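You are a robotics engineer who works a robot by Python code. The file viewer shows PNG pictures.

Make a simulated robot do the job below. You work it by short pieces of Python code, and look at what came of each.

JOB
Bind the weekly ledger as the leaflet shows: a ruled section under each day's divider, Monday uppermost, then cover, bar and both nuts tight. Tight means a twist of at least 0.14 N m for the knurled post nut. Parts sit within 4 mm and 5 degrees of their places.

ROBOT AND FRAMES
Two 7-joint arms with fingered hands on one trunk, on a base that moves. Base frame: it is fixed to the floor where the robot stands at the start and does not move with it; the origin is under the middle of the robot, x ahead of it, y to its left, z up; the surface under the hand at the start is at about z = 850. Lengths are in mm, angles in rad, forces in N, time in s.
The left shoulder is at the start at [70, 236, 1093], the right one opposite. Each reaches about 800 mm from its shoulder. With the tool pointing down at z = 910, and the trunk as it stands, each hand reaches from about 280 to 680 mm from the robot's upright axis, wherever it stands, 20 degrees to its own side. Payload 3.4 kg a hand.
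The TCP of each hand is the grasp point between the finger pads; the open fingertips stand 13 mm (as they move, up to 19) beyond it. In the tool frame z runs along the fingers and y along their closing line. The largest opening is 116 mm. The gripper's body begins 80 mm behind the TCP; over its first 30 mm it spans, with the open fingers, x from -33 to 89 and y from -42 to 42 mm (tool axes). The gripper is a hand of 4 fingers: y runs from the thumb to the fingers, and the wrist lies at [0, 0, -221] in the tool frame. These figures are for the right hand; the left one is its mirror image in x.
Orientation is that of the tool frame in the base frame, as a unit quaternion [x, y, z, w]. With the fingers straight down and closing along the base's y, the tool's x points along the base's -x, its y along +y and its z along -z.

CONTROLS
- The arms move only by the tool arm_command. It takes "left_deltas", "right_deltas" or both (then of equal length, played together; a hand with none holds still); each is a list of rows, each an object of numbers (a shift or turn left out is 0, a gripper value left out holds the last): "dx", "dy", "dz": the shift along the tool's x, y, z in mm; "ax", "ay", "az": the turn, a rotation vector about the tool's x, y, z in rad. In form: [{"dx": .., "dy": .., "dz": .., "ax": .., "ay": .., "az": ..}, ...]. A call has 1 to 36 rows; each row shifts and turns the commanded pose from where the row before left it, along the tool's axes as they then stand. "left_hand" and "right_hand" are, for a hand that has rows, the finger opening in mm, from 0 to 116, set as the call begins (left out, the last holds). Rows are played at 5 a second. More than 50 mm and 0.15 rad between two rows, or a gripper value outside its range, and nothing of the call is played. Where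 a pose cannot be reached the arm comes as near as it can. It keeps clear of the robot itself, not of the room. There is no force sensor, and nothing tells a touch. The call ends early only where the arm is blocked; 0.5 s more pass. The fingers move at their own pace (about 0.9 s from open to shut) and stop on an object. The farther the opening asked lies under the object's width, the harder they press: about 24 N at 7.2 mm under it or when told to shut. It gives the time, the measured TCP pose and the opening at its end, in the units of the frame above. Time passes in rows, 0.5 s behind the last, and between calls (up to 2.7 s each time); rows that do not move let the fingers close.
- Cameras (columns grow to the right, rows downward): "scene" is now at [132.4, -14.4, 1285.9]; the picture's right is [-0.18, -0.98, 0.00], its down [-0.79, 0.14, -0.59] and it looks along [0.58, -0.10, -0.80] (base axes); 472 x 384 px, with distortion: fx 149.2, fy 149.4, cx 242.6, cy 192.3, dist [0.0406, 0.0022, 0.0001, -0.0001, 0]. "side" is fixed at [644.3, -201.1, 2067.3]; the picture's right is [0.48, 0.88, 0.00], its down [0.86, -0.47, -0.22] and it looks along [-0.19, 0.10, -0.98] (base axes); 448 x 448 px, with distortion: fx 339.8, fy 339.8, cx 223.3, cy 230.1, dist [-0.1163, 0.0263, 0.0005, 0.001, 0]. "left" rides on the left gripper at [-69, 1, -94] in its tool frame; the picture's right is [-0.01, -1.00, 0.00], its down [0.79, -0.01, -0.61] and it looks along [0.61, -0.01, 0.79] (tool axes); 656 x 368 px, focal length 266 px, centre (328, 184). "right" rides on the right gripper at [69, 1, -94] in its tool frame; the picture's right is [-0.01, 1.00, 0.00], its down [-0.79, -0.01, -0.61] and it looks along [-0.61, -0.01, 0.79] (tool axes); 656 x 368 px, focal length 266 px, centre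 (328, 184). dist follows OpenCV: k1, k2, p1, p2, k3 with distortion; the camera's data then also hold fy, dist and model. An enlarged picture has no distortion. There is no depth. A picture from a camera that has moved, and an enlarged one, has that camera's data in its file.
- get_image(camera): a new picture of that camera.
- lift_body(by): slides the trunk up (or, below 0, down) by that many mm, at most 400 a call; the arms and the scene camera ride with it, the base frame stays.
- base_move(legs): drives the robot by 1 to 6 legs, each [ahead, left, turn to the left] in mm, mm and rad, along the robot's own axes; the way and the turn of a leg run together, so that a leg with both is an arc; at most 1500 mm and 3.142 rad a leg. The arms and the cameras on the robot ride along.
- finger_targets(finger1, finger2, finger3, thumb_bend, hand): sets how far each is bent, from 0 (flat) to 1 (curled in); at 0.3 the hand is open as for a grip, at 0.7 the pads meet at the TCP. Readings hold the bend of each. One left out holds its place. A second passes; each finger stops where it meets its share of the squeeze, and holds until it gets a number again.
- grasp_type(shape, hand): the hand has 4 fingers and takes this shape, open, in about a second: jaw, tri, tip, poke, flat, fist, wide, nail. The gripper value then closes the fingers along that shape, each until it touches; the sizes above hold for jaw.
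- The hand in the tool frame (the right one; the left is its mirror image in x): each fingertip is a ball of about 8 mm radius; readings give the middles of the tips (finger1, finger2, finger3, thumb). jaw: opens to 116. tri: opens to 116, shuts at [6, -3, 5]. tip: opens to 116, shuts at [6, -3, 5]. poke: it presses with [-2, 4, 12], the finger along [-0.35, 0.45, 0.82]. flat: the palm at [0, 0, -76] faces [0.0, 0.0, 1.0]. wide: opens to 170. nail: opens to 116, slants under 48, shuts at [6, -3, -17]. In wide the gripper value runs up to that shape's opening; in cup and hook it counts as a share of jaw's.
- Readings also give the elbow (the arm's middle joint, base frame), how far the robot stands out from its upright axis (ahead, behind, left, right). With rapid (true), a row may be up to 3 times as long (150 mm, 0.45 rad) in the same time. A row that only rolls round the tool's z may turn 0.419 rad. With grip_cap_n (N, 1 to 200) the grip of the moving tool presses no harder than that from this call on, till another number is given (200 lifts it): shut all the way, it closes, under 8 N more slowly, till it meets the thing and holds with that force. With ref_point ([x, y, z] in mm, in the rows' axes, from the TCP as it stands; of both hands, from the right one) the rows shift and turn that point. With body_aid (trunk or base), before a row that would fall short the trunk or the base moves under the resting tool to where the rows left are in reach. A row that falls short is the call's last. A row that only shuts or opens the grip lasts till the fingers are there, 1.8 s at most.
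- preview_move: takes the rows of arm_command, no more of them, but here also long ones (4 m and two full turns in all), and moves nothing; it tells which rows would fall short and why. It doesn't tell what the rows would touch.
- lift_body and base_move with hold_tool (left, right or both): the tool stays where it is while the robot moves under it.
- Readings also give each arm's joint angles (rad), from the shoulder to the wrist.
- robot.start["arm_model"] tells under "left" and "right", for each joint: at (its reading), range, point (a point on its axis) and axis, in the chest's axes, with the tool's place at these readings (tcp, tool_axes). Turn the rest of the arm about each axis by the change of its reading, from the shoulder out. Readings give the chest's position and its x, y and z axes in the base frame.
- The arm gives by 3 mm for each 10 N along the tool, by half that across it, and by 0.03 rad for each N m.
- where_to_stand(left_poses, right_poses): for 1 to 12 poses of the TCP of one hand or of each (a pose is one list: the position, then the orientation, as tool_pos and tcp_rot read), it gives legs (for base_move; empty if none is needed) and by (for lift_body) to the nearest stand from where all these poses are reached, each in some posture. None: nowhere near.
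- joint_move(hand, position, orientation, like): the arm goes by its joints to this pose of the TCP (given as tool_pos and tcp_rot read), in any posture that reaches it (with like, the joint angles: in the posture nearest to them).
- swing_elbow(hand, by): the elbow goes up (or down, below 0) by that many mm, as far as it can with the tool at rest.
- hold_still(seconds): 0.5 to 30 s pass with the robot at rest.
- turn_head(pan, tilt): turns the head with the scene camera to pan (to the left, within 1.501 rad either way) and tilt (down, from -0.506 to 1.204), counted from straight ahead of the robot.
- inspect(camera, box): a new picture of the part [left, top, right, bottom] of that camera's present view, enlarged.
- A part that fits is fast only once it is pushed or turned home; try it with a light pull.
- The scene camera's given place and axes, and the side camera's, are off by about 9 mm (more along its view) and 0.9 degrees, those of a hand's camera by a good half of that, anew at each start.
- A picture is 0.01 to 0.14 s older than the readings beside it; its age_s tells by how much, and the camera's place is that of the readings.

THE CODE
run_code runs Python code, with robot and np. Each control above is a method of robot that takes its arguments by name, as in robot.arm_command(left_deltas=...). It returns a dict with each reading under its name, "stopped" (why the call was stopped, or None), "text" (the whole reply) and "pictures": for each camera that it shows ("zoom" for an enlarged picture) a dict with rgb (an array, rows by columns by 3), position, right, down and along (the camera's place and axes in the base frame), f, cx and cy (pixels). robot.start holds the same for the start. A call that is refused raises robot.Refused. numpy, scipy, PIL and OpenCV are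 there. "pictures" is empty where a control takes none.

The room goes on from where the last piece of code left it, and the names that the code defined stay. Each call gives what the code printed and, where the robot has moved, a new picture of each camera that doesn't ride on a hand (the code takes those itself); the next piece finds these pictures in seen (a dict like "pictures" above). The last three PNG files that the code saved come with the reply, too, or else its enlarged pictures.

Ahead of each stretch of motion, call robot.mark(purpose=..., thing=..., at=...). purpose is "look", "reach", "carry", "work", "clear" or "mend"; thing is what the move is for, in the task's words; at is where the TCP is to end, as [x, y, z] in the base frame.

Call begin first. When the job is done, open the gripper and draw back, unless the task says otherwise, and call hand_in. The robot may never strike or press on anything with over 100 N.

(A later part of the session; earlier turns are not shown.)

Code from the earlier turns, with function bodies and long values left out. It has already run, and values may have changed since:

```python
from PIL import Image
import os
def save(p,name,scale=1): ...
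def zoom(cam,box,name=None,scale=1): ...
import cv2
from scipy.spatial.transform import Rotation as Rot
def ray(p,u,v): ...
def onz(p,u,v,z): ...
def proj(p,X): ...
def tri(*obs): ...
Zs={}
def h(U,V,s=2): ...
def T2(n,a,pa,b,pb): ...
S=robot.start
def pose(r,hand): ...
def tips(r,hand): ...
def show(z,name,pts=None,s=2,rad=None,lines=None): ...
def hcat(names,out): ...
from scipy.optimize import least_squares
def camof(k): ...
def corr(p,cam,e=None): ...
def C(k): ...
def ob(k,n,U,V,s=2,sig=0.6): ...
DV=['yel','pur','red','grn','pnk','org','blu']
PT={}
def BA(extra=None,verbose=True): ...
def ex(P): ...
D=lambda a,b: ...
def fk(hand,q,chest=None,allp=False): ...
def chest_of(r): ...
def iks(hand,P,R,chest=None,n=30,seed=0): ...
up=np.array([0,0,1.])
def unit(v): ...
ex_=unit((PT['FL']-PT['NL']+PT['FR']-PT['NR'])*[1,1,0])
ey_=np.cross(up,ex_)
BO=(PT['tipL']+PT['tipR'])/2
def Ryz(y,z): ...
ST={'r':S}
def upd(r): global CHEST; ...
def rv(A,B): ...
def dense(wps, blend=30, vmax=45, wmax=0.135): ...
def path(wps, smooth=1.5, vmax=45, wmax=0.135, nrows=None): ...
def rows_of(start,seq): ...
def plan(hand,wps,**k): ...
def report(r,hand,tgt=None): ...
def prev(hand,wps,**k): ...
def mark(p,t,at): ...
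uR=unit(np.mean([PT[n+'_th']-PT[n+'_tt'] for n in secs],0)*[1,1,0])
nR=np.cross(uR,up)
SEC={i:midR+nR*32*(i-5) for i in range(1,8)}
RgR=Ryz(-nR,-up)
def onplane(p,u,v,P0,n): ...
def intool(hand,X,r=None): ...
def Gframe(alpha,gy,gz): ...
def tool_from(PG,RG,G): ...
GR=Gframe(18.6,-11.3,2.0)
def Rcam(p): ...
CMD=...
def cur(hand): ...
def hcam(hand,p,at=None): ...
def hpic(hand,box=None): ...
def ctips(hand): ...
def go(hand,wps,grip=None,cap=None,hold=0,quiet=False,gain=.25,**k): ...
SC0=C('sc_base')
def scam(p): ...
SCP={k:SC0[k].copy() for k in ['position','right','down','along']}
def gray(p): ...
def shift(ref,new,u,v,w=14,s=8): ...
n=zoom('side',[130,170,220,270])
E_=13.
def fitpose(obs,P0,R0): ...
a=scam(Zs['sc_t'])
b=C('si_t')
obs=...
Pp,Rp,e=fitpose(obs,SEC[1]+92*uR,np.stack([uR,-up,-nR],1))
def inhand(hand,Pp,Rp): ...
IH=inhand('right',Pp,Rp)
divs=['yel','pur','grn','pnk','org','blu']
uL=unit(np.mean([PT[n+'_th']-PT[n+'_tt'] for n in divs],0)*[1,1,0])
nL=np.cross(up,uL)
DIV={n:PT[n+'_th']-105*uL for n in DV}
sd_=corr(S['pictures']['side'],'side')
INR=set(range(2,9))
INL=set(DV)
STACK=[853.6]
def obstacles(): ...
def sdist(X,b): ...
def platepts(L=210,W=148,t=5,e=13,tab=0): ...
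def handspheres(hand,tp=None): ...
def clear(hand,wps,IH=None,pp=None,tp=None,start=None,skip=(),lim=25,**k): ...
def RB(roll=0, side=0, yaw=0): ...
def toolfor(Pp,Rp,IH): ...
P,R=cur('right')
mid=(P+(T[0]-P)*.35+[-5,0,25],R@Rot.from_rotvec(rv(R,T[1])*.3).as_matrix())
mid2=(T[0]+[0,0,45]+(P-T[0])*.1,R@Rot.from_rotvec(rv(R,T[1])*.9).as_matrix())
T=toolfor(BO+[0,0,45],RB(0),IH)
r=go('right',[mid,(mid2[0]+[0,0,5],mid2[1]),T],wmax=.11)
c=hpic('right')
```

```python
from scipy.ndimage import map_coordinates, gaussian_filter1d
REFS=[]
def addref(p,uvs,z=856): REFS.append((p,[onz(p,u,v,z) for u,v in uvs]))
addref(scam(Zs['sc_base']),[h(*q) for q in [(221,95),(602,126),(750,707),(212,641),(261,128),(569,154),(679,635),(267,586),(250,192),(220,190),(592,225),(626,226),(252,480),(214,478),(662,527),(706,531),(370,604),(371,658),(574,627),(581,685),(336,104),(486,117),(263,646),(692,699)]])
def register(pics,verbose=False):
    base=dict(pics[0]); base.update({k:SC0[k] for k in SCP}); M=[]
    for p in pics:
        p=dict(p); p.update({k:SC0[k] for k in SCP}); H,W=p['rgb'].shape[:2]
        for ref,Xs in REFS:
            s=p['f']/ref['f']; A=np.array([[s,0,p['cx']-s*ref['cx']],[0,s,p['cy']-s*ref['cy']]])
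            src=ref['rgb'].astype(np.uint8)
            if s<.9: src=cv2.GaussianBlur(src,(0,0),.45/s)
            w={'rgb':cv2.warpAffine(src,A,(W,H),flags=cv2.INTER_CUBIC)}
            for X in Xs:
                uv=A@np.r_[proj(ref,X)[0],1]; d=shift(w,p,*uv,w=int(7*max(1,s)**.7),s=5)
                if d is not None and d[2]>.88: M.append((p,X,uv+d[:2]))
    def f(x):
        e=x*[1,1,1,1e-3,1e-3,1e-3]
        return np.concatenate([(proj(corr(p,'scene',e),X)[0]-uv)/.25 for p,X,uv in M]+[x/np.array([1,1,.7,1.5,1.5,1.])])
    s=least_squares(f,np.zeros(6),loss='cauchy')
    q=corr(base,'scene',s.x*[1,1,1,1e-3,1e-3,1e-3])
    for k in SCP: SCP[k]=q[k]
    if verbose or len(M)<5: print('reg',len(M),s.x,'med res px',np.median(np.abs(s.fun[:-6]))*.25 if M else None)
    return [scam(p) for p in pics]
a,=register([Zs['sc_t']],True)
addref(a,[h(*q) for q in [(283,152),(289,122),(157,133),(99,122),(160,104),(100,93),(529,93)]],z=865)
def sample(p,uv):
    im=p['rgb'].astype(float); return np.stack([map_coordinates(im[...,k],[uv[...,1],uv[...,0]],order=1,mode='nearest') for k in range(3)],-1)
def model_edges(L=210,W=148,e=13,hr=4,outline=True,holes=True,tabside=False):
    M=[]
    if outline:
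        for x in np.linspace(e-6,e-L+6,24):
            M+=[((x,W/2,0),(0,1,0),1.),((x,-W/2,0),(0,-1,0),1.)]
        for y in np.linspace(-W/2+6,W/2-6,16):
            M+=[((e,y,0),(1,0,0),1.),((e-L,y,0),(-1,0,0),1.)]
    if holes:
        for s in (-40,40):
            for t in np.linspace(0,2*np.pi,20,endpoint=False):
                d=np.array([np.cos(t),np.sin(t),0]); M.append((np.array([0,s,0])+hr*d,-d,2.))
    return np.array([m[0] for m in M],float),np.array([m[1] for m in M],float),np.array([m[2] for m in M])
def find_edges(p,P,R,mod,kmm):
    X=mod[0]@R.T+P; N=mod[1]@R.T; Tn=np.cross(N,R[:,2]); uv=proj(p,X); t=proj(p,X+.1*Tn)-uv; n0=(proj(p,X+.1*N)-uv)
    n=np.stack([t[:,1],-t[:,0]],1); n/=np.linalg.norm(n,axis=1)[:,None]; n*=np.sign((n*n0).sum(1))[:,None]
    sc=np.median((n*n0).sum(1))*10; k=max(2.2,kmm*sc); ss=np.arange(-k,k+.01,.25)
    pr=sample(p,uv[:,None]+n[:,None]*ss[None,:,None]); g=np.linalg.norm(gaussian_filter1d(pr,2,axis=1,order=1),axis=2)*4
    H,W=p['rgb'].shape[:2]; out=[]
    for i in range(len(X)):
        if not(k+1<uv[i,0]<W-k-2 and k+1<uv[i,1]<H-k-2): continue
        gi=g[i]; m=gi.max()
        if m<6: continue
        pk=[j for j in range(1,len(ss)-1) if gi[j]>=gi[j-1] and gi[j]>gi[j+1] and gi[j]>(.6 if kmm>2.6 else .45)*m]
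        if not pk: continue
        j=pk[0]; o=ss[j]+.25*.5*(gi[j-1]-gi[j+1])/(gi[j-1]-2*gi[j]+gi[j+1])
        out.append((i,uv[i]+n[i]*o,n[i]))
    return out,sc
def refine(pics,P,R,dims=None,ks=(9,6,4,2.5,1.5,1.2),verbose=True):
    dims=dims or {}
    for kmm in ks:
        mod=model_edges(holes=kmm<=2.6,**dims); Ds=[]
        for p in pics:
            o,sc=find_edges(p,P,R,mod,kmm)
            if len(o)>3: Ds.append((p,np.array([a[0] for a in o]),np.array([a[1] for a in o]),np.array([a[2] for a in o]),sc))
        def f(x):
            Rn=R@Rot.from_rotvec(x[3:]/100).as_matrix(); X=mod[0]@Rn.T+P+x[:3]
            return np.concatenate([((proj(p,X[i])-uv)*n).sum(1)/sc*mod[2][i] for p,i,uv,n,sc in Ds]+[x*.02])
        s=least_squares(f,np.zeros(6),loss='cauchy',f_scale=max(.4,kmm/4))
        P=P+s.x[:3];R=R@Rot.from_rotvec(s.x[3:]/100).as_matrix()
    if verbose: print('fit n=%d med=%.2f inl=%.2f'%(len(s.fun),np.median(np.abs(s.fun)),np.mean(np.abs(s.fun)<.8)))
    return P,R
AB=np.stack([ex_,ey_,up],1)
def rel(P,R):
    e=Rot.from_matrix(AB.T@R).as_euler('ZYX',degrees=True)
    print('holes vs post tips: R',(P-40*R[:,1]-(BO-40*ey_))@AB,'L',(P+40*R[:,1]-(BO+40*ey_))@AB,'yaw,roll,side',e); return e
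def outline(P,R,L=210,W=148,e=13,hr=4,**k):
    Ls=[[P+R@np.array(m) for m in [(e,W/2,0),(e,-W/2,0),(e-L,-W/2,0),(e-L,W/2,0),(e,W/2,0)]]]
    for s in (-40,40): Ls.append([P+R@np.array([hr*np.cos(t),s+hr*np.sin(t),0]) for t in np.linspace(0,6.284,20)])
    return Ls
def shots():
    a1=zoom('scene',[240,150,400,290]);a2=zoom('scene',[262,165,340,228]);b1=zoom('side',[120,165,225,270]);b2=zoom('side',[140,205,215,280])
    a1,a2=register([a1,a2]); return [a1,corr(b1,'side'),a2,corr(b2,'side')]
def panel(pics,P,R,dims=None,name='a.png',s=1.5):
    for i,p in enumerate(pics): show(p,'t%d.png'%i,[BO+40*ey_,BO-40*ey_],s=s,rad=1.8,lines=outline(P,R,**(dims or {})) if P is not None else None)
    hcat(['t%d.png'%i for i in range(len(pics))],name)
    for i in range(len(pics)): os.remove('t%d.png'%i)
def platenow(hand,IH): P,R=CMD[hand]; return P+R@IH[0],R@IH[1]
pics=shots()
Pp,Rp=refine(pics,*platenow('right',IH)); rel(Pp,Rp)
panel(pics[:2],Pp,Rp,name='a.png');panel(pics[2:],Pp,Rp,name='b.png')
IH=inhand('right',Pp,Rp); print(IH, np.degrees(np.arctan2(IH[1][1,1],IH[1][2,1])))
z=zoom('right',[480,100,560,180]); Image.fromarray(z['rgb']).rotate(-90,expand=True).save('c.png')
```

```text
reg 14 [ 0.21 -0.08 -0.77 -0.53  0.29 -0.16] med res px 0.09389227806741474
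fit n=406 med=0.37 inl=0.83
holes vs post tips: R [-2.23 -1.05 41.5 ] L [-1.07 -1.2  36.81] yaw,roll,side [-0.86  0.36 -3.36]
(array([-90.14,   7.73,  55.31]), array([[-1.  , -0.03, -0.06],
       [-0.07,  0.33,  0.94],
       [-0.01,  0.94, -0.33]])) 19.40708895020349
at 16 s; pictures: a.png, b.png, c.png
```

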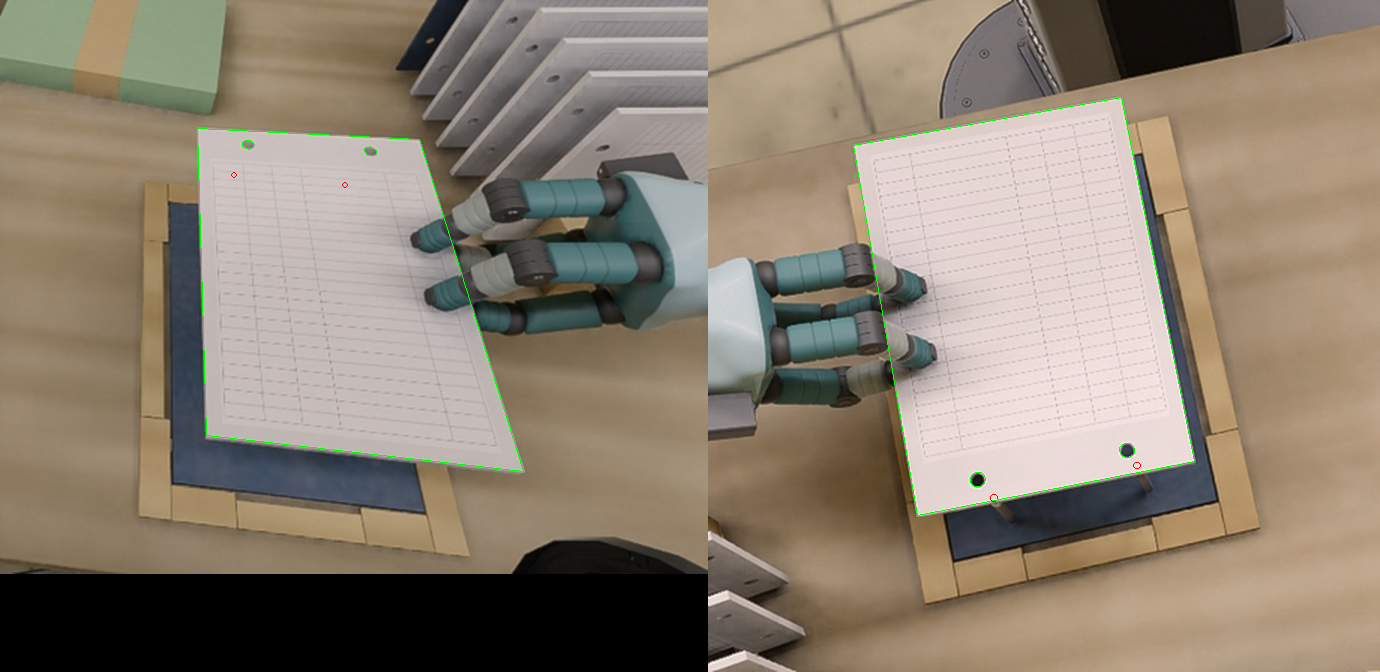

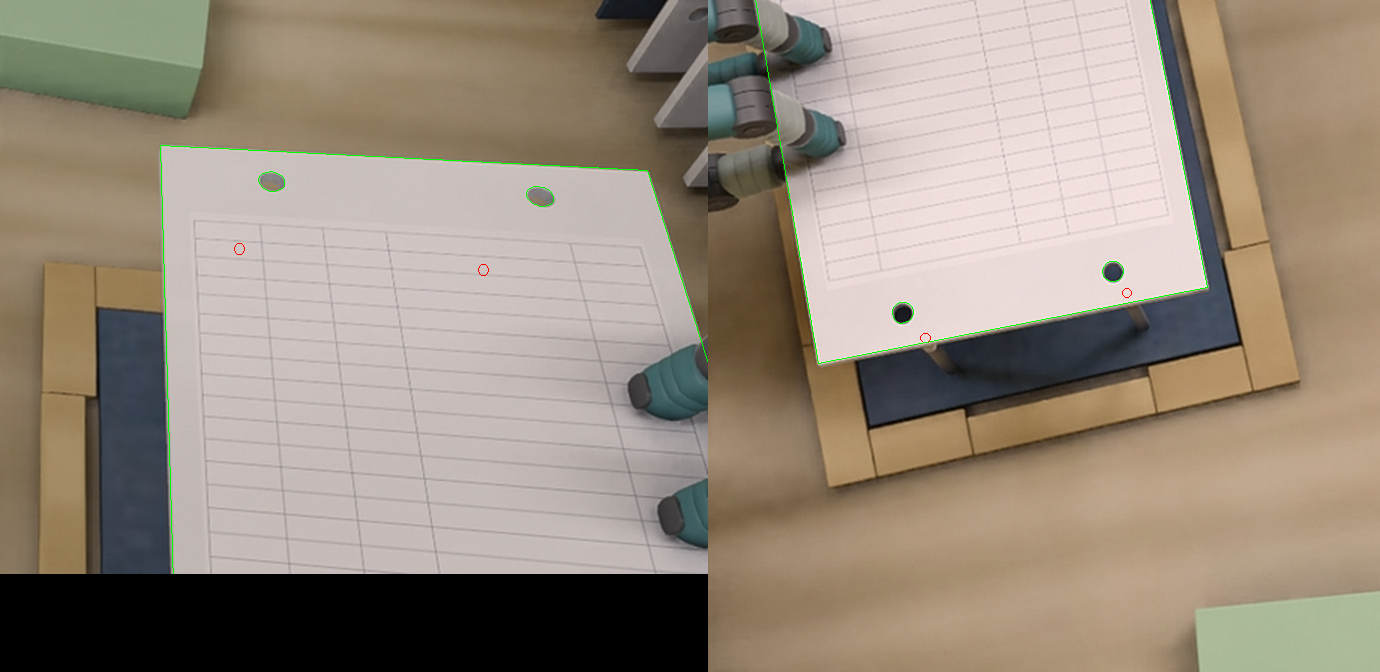

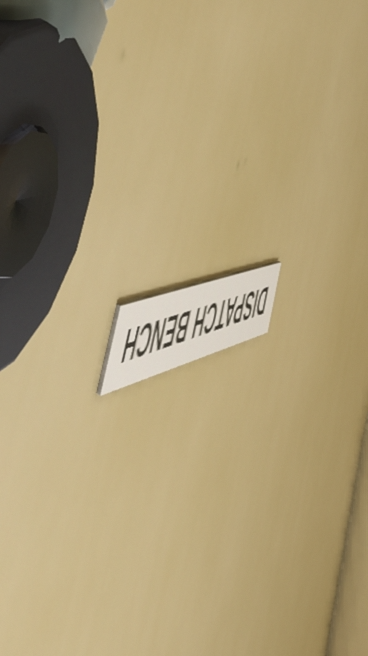

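```python
def model_edges(L=210,W=148,e=13,hr=4,sp=40.1,outline=True,holes=True):
    M=[]
    if outline:
        for x in np.linspace(e-6,e-L+6,24):
            M+=[((x,W/2,0),(0,1,0),1.),((x,-W/2,0),(0,-1,0),1.)]
        for y in np.linspace(-W/2+6,W/2-6,16):
            M+=[((e,y,0),(1,0,0),1.),((e-L,y,0),(-1,0,0),1.)]
    if holes:
        for s in (-sp,sp):
            for t in np.linspace(0,2*np.pi,20,endpoint=False):
                d=np.array([np.cos(t),np.sin(t),0]); M.append((np.array([0,s,0])+hr*d,-d,2.))
    return np.array([m[0] for m in M],float),np.array([m[1] for m in M],float),np.array([m[2] for m in M])
def fitdims(pics,P,R,d0):
    mod=model_edges(**d0);Ds=[]
    for p in pics:
        o,sc=find_edges(p,P,R,mod,1.5); Ds.append((p,np.array([a[0] for a in o]),np.array([a[1] for a in o]),np.array([a[2] for a in o]),sc))
    ks=list(d0)
    def f(x):
        m=model_edges(**dict(zip(ks,x[6:]))); X=m[0]@(R@Rot.from_rotvec(x[3:6]/100).as_matrix()).T+P+x[:3]
        return np.concatenate([((proj(p,X[i])-uv)*n).sum(1)/sc for p,i,uv,n,sc in Ds])
    s=least_squares(f,np.r_[np.zeros(6),[d0[k] for k in ks]],loss='cauchy',f_scale=.3); print(s.x,np.median(np.abs(s.fun)))
    return dict(zip(ks,[round(float(v),2) for v in s.x[6:]]))
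DS=fitdims(pics,Pp,Rp,dict(L=210,W=148,e=13,hr=4,sp=40.1)); print(DS)
Pp,Rp=refine(pics,Pp,Rp,DS,ks=(2.5,1.5,1.2)); rel(Pp,Rp); IH=inhand('right',Pp,Rp)
W=[(*toolfor(BO+[0,0,10],RB(2),IH),.5)]
clear('right',W,IH,platepts())
r=go('right',W,gain=0)
pics=shots()
Pp,Rp=refine(pics,*platenow('right',IH),DS); rel(Pp,Rp); IH=inhand('right',Pp,Rp)
panel(pics[2:],Pp,Rp,DS,name='b.png')
```

```text
[ -0.01  -0.15  -0.13   0.35  -0.09  -0.03 210.8  148.54  13.24   3.74  40.09] 0.1408980981652516
{'L': 210.8, 'W': 148.54, 'e': 13.24, 'hr': 3.74, 'sp': 40.09}
fit n=406 med=0.20 inl=0.96
holes vs post tips: R [-2.23 -1.19 41.29] L [-1.03 -1.32 36.84] yaw,roll,side [-0.88  0.27 -3.19]
{('plate', 'post-1'): (5.0, 59), ('plate', 'post1'): (5.0, 59)}
right t=16.9 P=[ 269.1 -267.7  935.8] open=0.9 q=[ 0.88  2.21 -1.46  2.31 -0.1   1.06  1.03] elbow=[ -33.9 -472.1 1186.3] chest=[  -0.     0.2 1093.8] err=[-0.96  0.37 -1.51] [-3.19  3.05 -1.96] mrad
fit n=414 med=0.20 inl=0.92
holes vs post tips: R [ 0.25 -0.8   8.72] L [ 0.65 -0.8   8.8 ] yaw,roll,side [-0.29  2.22  0.06]
at 17 s; pictures: scene, side, b.png
```

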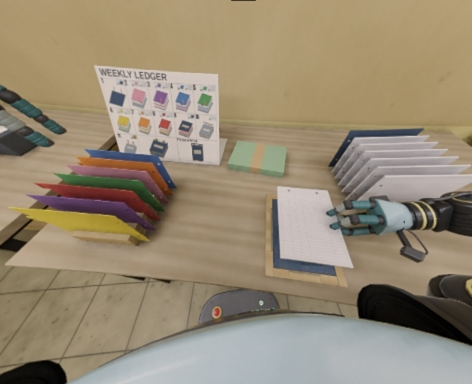

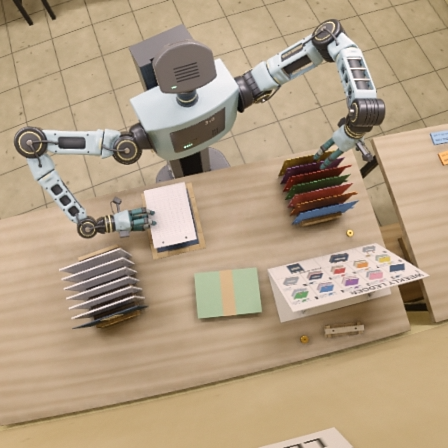

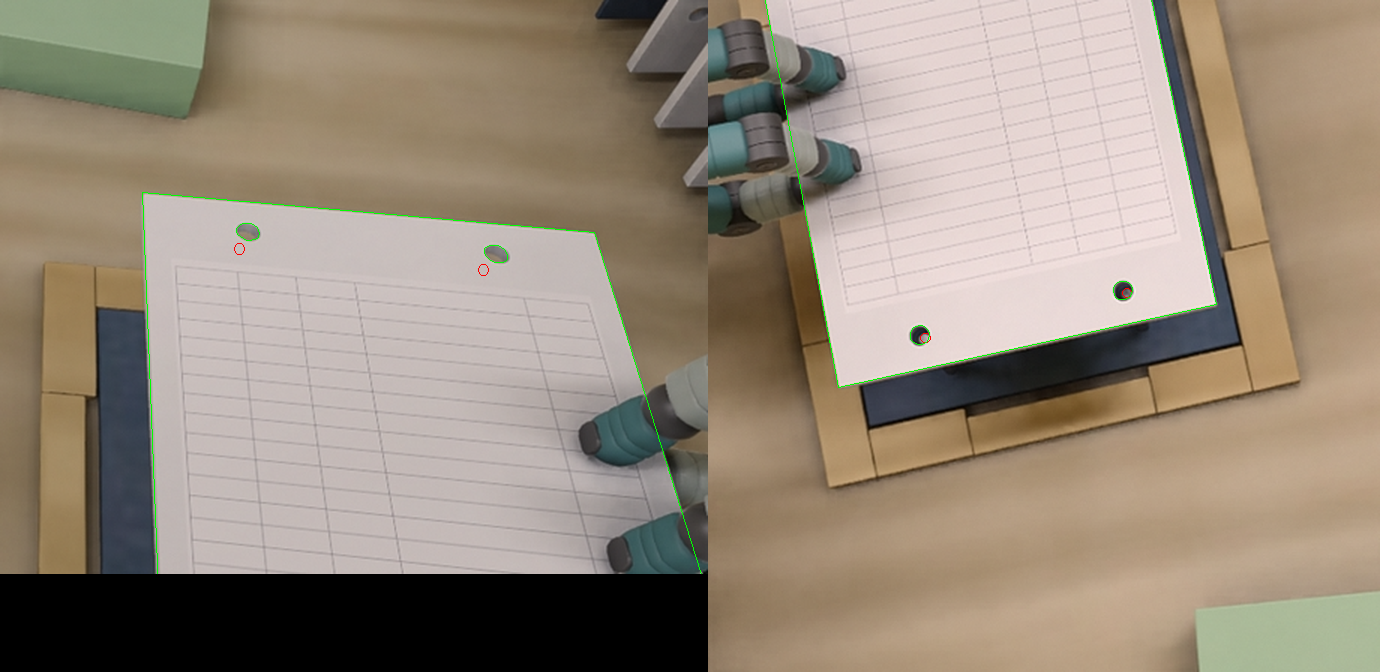

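```python
W=[(*toolfor(BO+[0,0,7],RB(2),IH),.1),(*toolfor(BO+[0,0,-6],RB(2),IH),.12)]
r=go('right',W,gain=0,smooth=1)
pics=shots()
Pp,Rp=refine(pics,*platenow('right',IH),DS); rel(Pp,Rp)
panel(pics[2:],None,None,DS,name='b.png')
```

```text
right t=18.3 P=[ 269.9 -267.8  922.5] open=0.9 q=[ 0.87  2.17 -1.49  2.29 -0.11  1.05  0.99] elbow=[ -23.6 -476.8 1181. ] chest=[   0.2    0.1 1093.8] err=[-0.06 -0.13  0.23] [-3.69  9.44 -0.39] mrad
fit n=412 med=0.28 inl=0.78
holes vs post tips: R [ 0.03 -0.11 -5.72] L [-0.29 -0.11 -5.99] yaw,roll,side [ 0.22  2.16 -0.19]
at 18 s; pictures: scene, side, b.png
```

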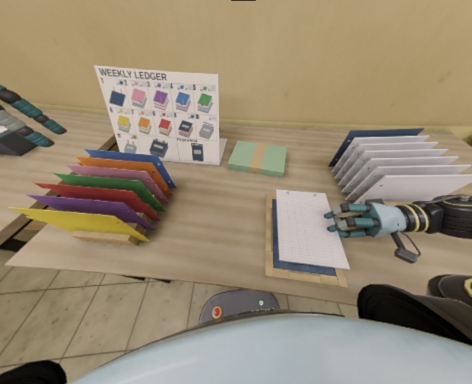

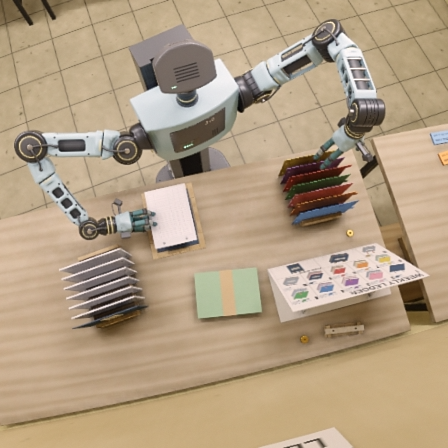

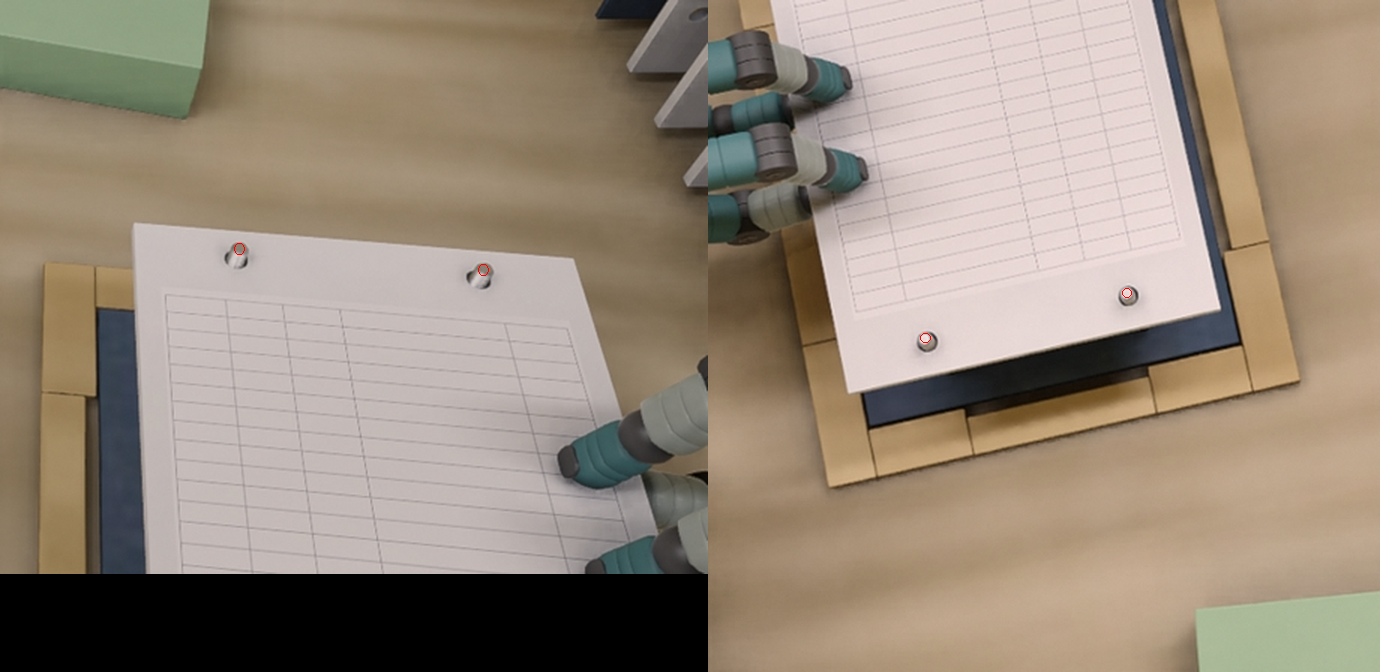

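```python
TPo=[[19,1.3,0],[-19,1.3,0],[-19,-27,5],[19,-27,5]]
def lowest(hand,IH,Rp,tp,margin=5,t=5):
    hs=handspheres(hand,tp); B=obstacles(); m=BO-92*ex_
    B={k:B[k] for k in B if k in('stack','table','rackR','rackL')}; B['frame']=(np.array([m[0],m[1],850]),AB,np.array([130,98,3]))
    for dz in np.arange(10,-66,-.5):
        P,R=toolfor(BO+[0,0,dz],Rp,IH); X=hs[:,:3]@R.T+P
        d={b:(sdist(X,B[b])-hs[:,3]).min() for b in B}
        if min(d.values())<margin or (BO[2]+dz-t-abs(Rp[2,1])*74-Rp[2,0]*-13)<STACK[0]+1: return dz+.5,min(d,key=d.get)
    return dz,None
for ro,si in [(2,0),(4,-4),(6,-4),(6,-6)]: print(ro,si,lowest('right',IH,RB(ro,si),TPo))
dz,_=lowest('right',IH,RB(5,-4),TPo)
W=[(*toolfor(BO+[0,0,dz],RB(5,-4),IH),.2)]
clear('right',W,IH,platepts(),skip=('post1','post-1'))
r=go('right',W,gain=0,smooth=1)
pics=shots(); Pp,Rp=refine(pics,*platenow('right',IH),DS); rel(Pp,Rp)
c=hpic('right'); save(c,'a.png',1.5)
mark('clear','ruled section',cur('right')[0]-40*ey_)
r=upd(robot.finger_targets(finger1=0.745,finger2=0.745,finger3=0.58,thumb_bend=0.58,hand='right'))
print(r['right_bend'],r['right_fingertips'],r['right_opening'])
pics=shots(); Pp,Rp=refine(pics,Pp-[0,0,10],Rp,DS); rel(Pp,Rp)
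panel(pics[:2],Pp,Rp,DS,name='b.png')
c=hpic('right'); save(c,'c.png',1.5)
```

```text
2 0 (np.float64(-24.0), 'table')
4 -4 (np.float64(-34.5), 'frame')
6 -4 (np.float64(-37.0), 'frame')
6 -6 (np.float64(-40.5), 'frame')
{('hand', 'stack'): (16.0, 59), ('hand', 'table'): (11.8, 59), ('plate', 'stack'): (18.1, 59), ('plate', 'table'): (21.7, 59)}
right t=19.7 P=[ 270.5 -266.4  899.8] open=0.9 q=[ 0.81  2.13 -1.46  2.28 -0.16  0.99  1.05] elbow=[ -16.  -483.6 1179.1] chest=[   0.2    0.1 1093.8] err=[-0.57  0.95 -1.55] [-0.28 -0.42 -4.86] mrad
fit n=415 med=0.30 inl=0.84
holes vs post tips: R [  0.74   0.5  -32.09] L [  0.39   0.3  -37.69] yaw,roll,side [-0.09  4.76 -4.03]
[0.74, 0.74, 0.58, 0.59] [[19.1, 1.1, 0.2], [-18.5, 1.6, -0.1], [-19.1, -23.7, 7.4], [18.9, -28.5, 6.2]] 14.5
fit n=406 med=0.31 inl=0.77
holes vs post tips: R [  1.48   1.26 -38.53] L [ -0.73  -0.02 -52.65] yaw,roll,side [  1.5    0.62 -10.16]
at 21 s; pictures: scene, side, a.png, b.png, c.png
```

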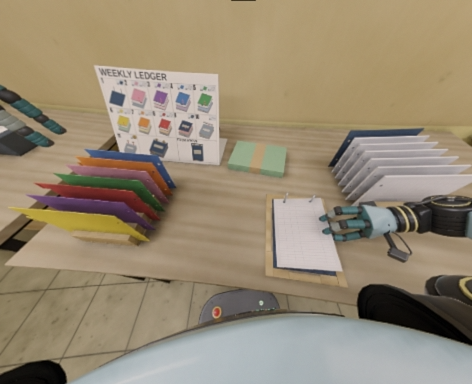

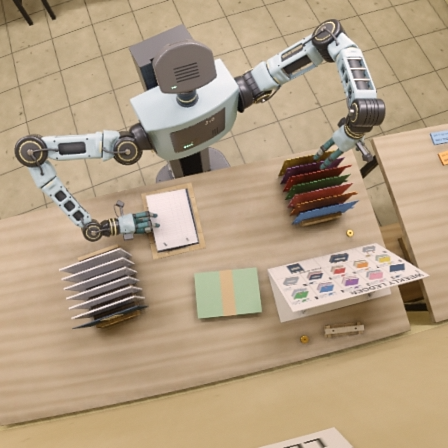

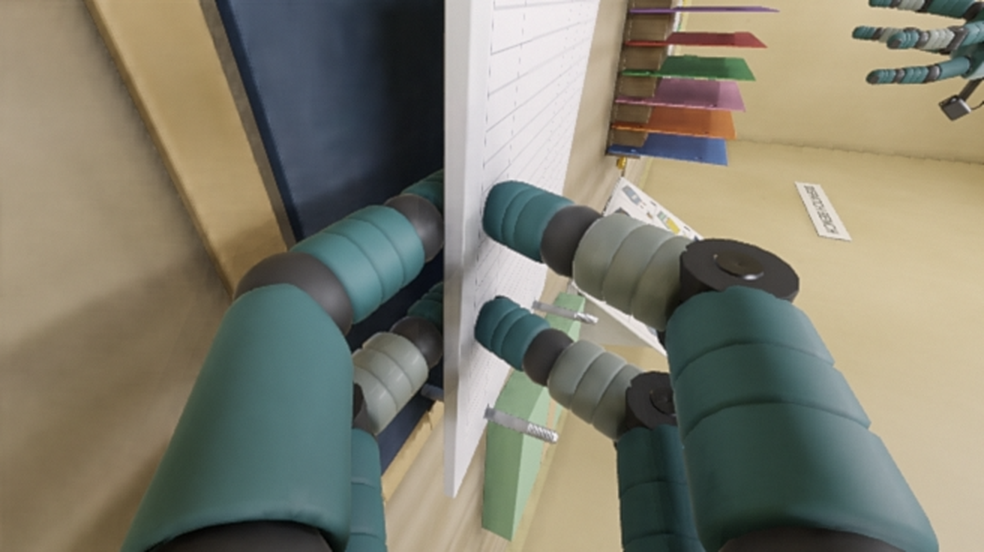

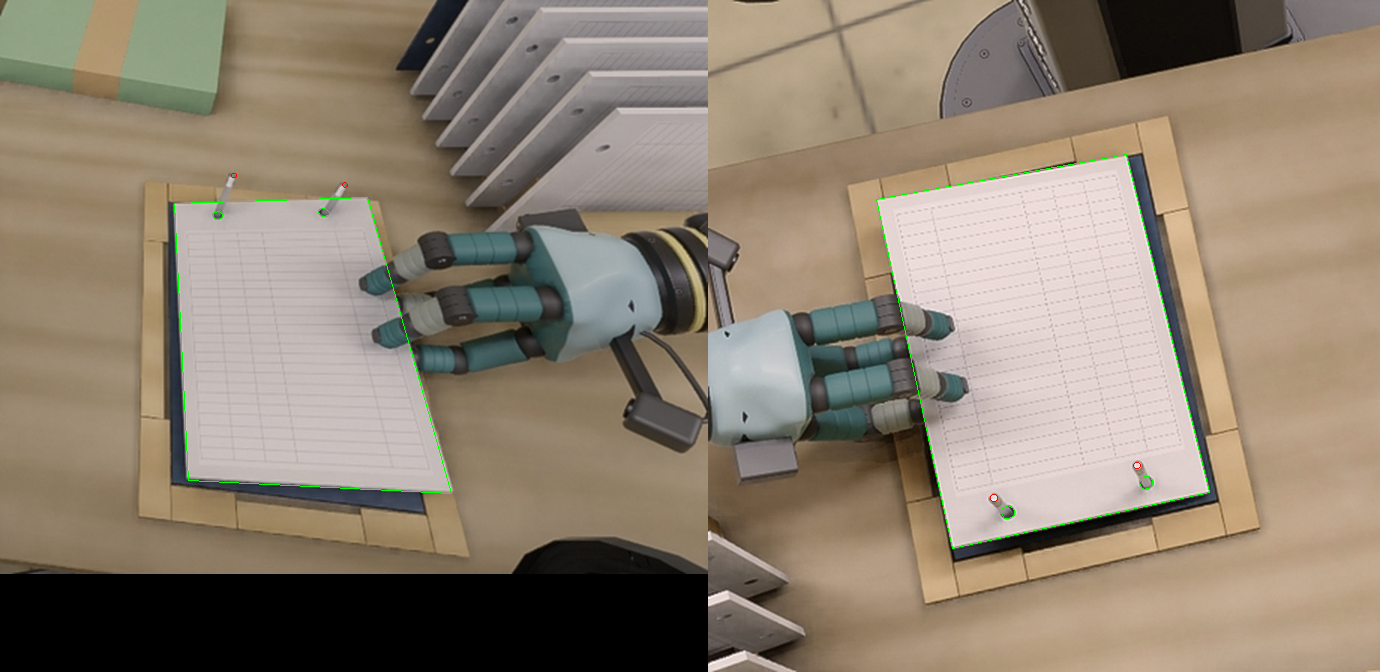

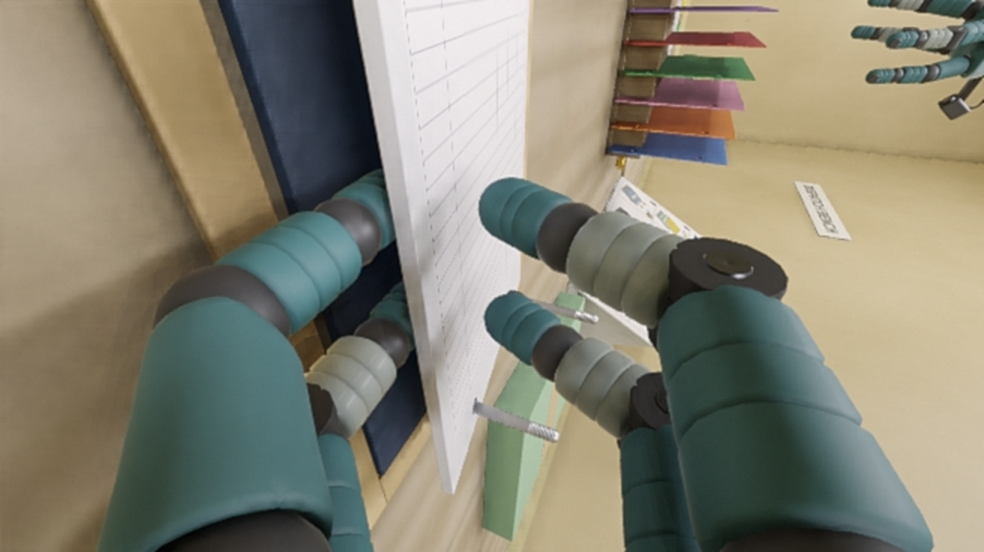

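```python
P,R=cur('right')
W1=[(P-6*ey_+[0,0,2],R,.2),(P-36*ey_+[0,0,2],R,.25)]
Hv=tool_from(SEC[2]+.8*nR+[0,0,16],RgR,GR)
def slerp(A,B,s): return A@Rot.from_rotvec(rv(A,B)*s).as_matrix()
W2=[(P-50*ey_+[0,0,45],R),(P+(Hv[0]-P)*np.array([.2,.55,0])+[0,0,150],slerp(R,Hv[1],.55)),(Hv[0]+[0,0,22],Hv[1]),(Hv[0],Hv[1],.5)]
clear('right',W1+W2,lim=40); prev('right',W1+W2)
r=go('right',W1,smooth=1,gain=0)
print(r['right_fingertips'])
pics=shots(); Pp,Rp=refine(pics,np.r_[BO[:2],859],RB(),DS); rel(Pp,Rp)
panel(pics[:2],Pp,Rp,DS,name='b.png')
c=hpic('right'); save(c,'c.png',1.5)
```

```text
{('hand', 'sec2'): (8.5, 59), ('hand', 'sec3'): (12.8, 59), ('hand', 'sec4'): (38.9, 59), ('hand', 'rackR'): (18.8, 8), ('hand', 'stack'): (9.0, 0), ('hand', 'table'): (6.0, 0)}
23 rows: every row is in reach
right fingertips at the last pose, as now bent (base frame): [[300.0, -524.0, 1020.0], [305.0, -486.0, 1020.0], [336.0, -491.0, 1023.0], [331.0, -529.0, 1024.0]]
right t=23.0 P=[ 262.2 -302.5  904.2] open=13.9 q=[ 0.81  2.16 -1.48  2.19 -0.15  1.12  1.  ] elbow=[ -22.2 -481.  1186.7] chest=[   0.1    0.1 1093.8] err=[ 0.89 -0.5   0.85] [ 0.92  0.56 -6.73] mrad
[[19.1, 1.1, 0.2], [-18.5, 1.6, -0.1], [-18.8, -25.3, 5.9], [18.7, -29.1, 4.1]]
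fit n=404 med=0.24 inl=0.87
holes vs post tips: R [  1.15  -0.01 -58.84] L [ -0.9   -0.03 -58.77] yaw,roll,side [ 1.47 -0.37  0.06]
at 23 s; pictures: scene, side, b.png, c.png
```

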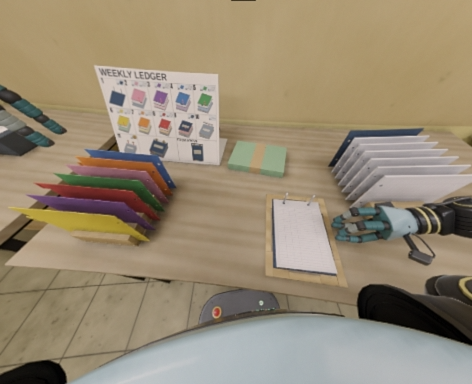

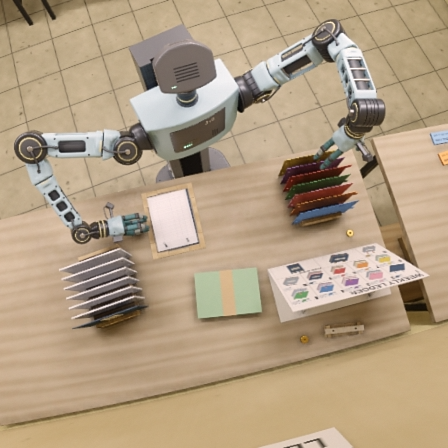

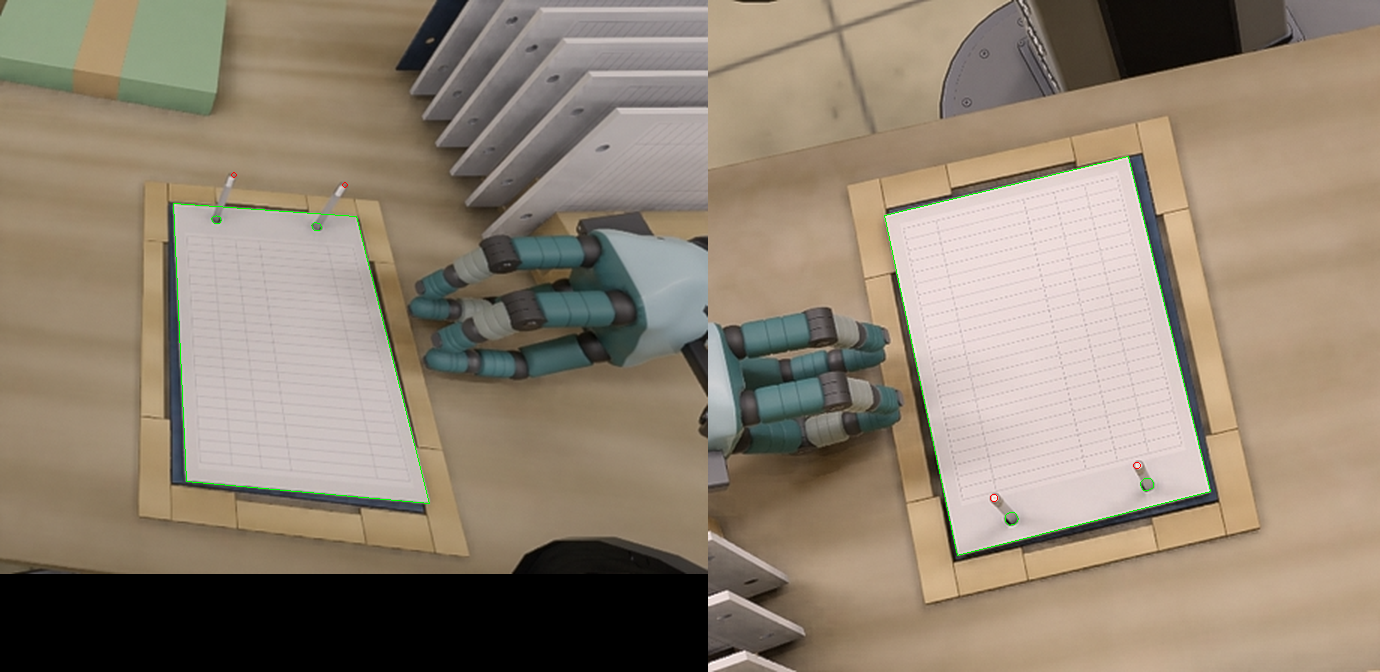

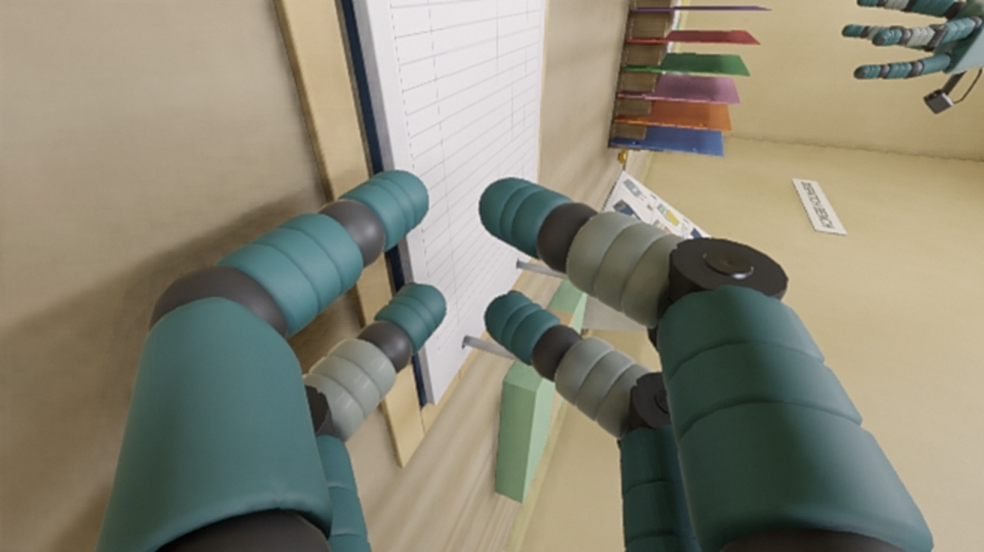

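```python
INR=set(range(2,9)); STACK[0]=859.6
mark('clear','ruled section',Hv[0])
r=go('right',W2)
RgL=Ryz(-nL,-up)
HL=(DIV['pnk']+[0,0,22],RgL)
mark('reach','Sunday divider (pink)',DIV['pnk']-[0,0,6])
W=[(HL[0]+[0,0,35],RgL),(*HL,.5)]
prev('left',W)
r=go('left',W,grip=7)
print(r['left_fingertips'])
c=hpic('left'); Zs['l_1']=c
show(c,'a.png',ctips('left'),rad=8,lines=[[DIV[n]+t*uL for t in (-60,105)] for n in DV])
c=hpic('right'); show(c,'b.png',ctips('right'),rad=8,s=1.5,lines=[[SEC[2]+1.25*nR+s*2.6*nR+t*uR for t in (-60,105)] for s in (-1,1)])
```

```text
right t=27.5 P=[ 303.2 -505.3 1019.4] open=12.9 q=[ 1.1   2.28 -0.87  2.12 -1.18  1.37  0.13] elbow=[ -64.6 -459.3 1180.8] chest=[  -0.     0.1 1093.5] err=[-0.59  0.11 -1.28] [-2.55  2.93 -1.17] mrad
13 rows: every row is in reach
left fingertips at the last pose, as now bent (base frame): [[415.0, 319.0, 1024.0], [405.0, 282.0, 1024.0], [531.0, 246.0, 1024.0], [542.0, 282.0, 1024.0]]
left t=31.4 P=[ 474.   283.2 1028.6] open=6.7 q=[-0.55  2.36  0.68  1.66 -0.93  1.49  0.24] elbow=[ 200.2  414.3 1258.6] chest=[   0.3   -0.1 1094. ] err=[-0.92  0.87 -0.24] [-2.8   0.39 -5.46] mrad
[[-19.6, 12.5, 5.0], [19.6, 10.9, 3.3], [19.0, -11.8, 4.5], [-18.8, -10.9, 5.5]]
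at 31 s; pictures: scene, side, a.png, b.png
```

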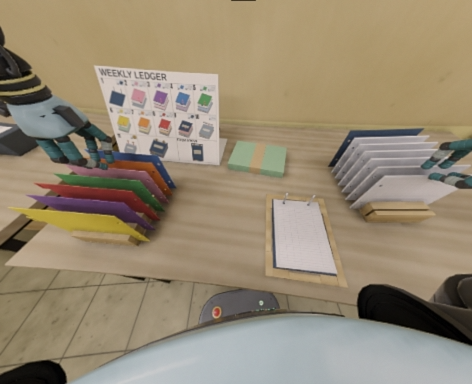

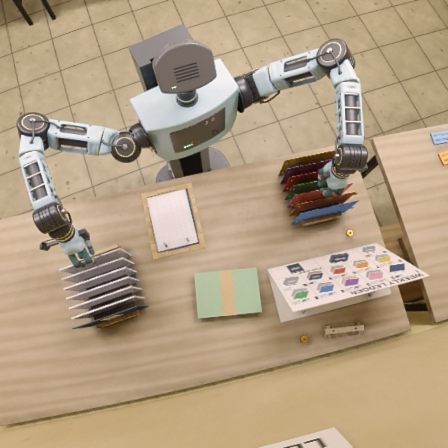

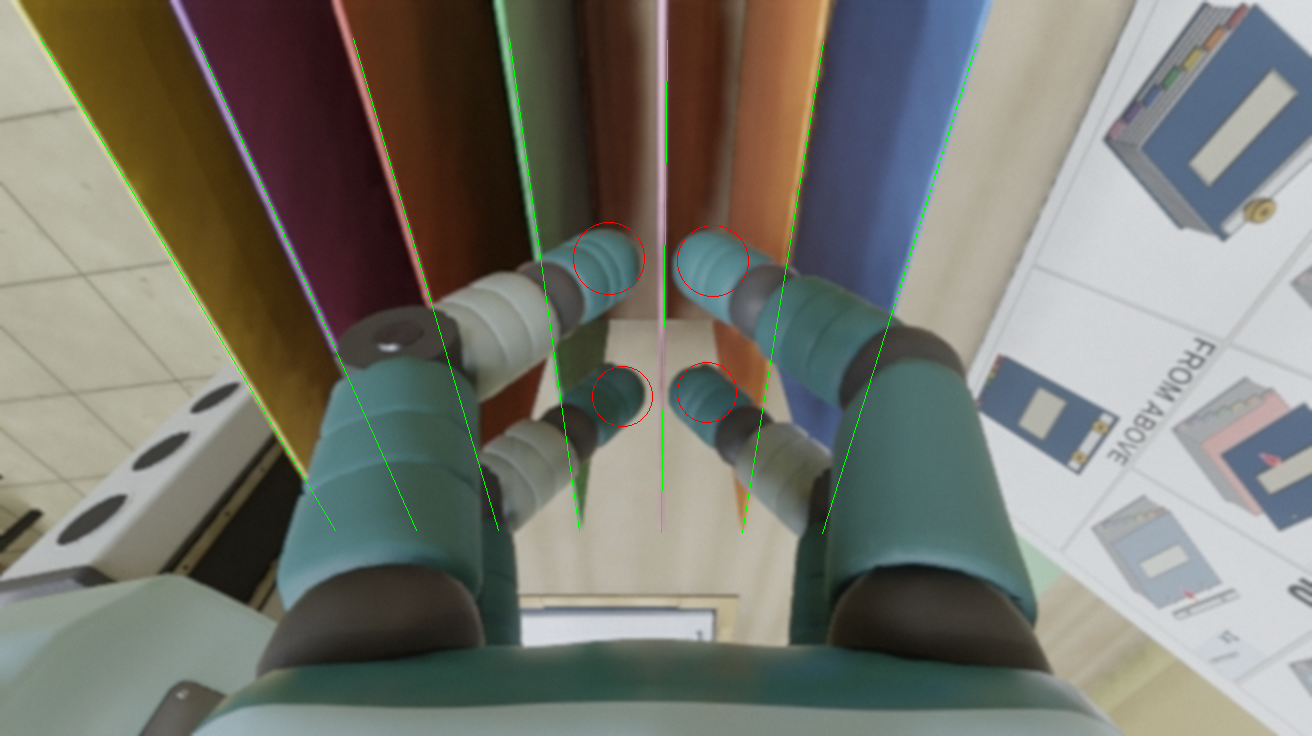

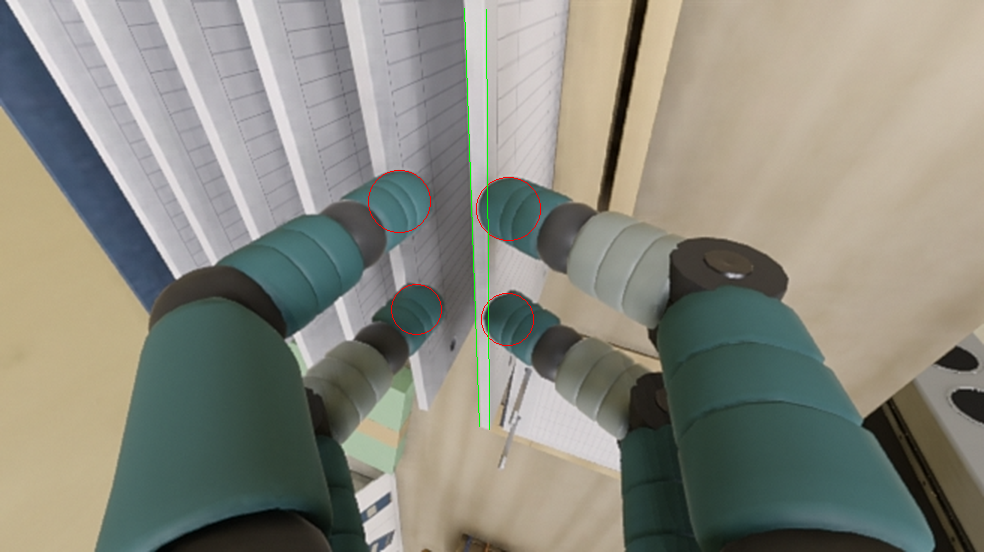

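```python
P,R=cur('left')
Pg=P+.8*nL; Pg[2]=1000.7
r=go('left',[(Pg+[0,0,18],RgL,.3),(Pg,RgL,.3)],smooth=1)
c=hpic('left'); save(c,'a.png',1.5)
r=upd(robot.arm_command(left_deltas=[{'dx':0.}],left_hand=0.))
print(r['left_bend'],r['left_fingertips'],r['left_opening'])
c=hpic('left'); save(c,'b.png',1.5)
mark('carry','Sunday divider (pink)',BO-93*ex_+66*ey_)
P,R=cur('left')
r=go('left',[(P+[0,0,20],R,.4),(P+[0,0,165],R,.8)])
print(r['left_bend'],r['left_fingertips'],r['left_opening'])
Zs['sc_t']=zoom('scene',[10,40,190,210],'c.png',2)
```

```text
left t=32.7 P=[ 472.8  281.2 1001.1] open=6.7 q=[-0.58  2.35  0.65  1.7  -0.95  1.42  0.27] elbow=[ 199.2  416.5 1248.9] chest=[   0.3    0.  1094. ] err=[-2.66 -1.13  0.4 ] [0.   0.   4.54] mrad
[0.71, 0.71, 0.71, 0.72] [[-18.4, 5.7, 3.7], [19.3, 5.5, 4.6], [19.4, -5.4, 3.4], [-18.5, -4.8, 3.1]] 0.2
left t=35.8 P=[ 475.3  281.3 1167.1] open=0.1 q=[-0.48  2.54  0.77  1.25 -0.78  1.82  0.12] elbow=[ 196.8  374.8 1296.5] chest=[   0.4   -0.2 1093.4] err=[ 0.51 -0.75  1.3 ] [0.   0.   0.61] mrad
[0.71, 0.71, 0.71, 0.72] [[-18.4, 5.7, 3.7], [19.3, 5.5, 4.6], [18.7, -5.1, 2.6], [-18.5, -4.8, 3.1]] 0.1
at 36 s; pictures: scene, side, a.png, b.png, c.png
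```

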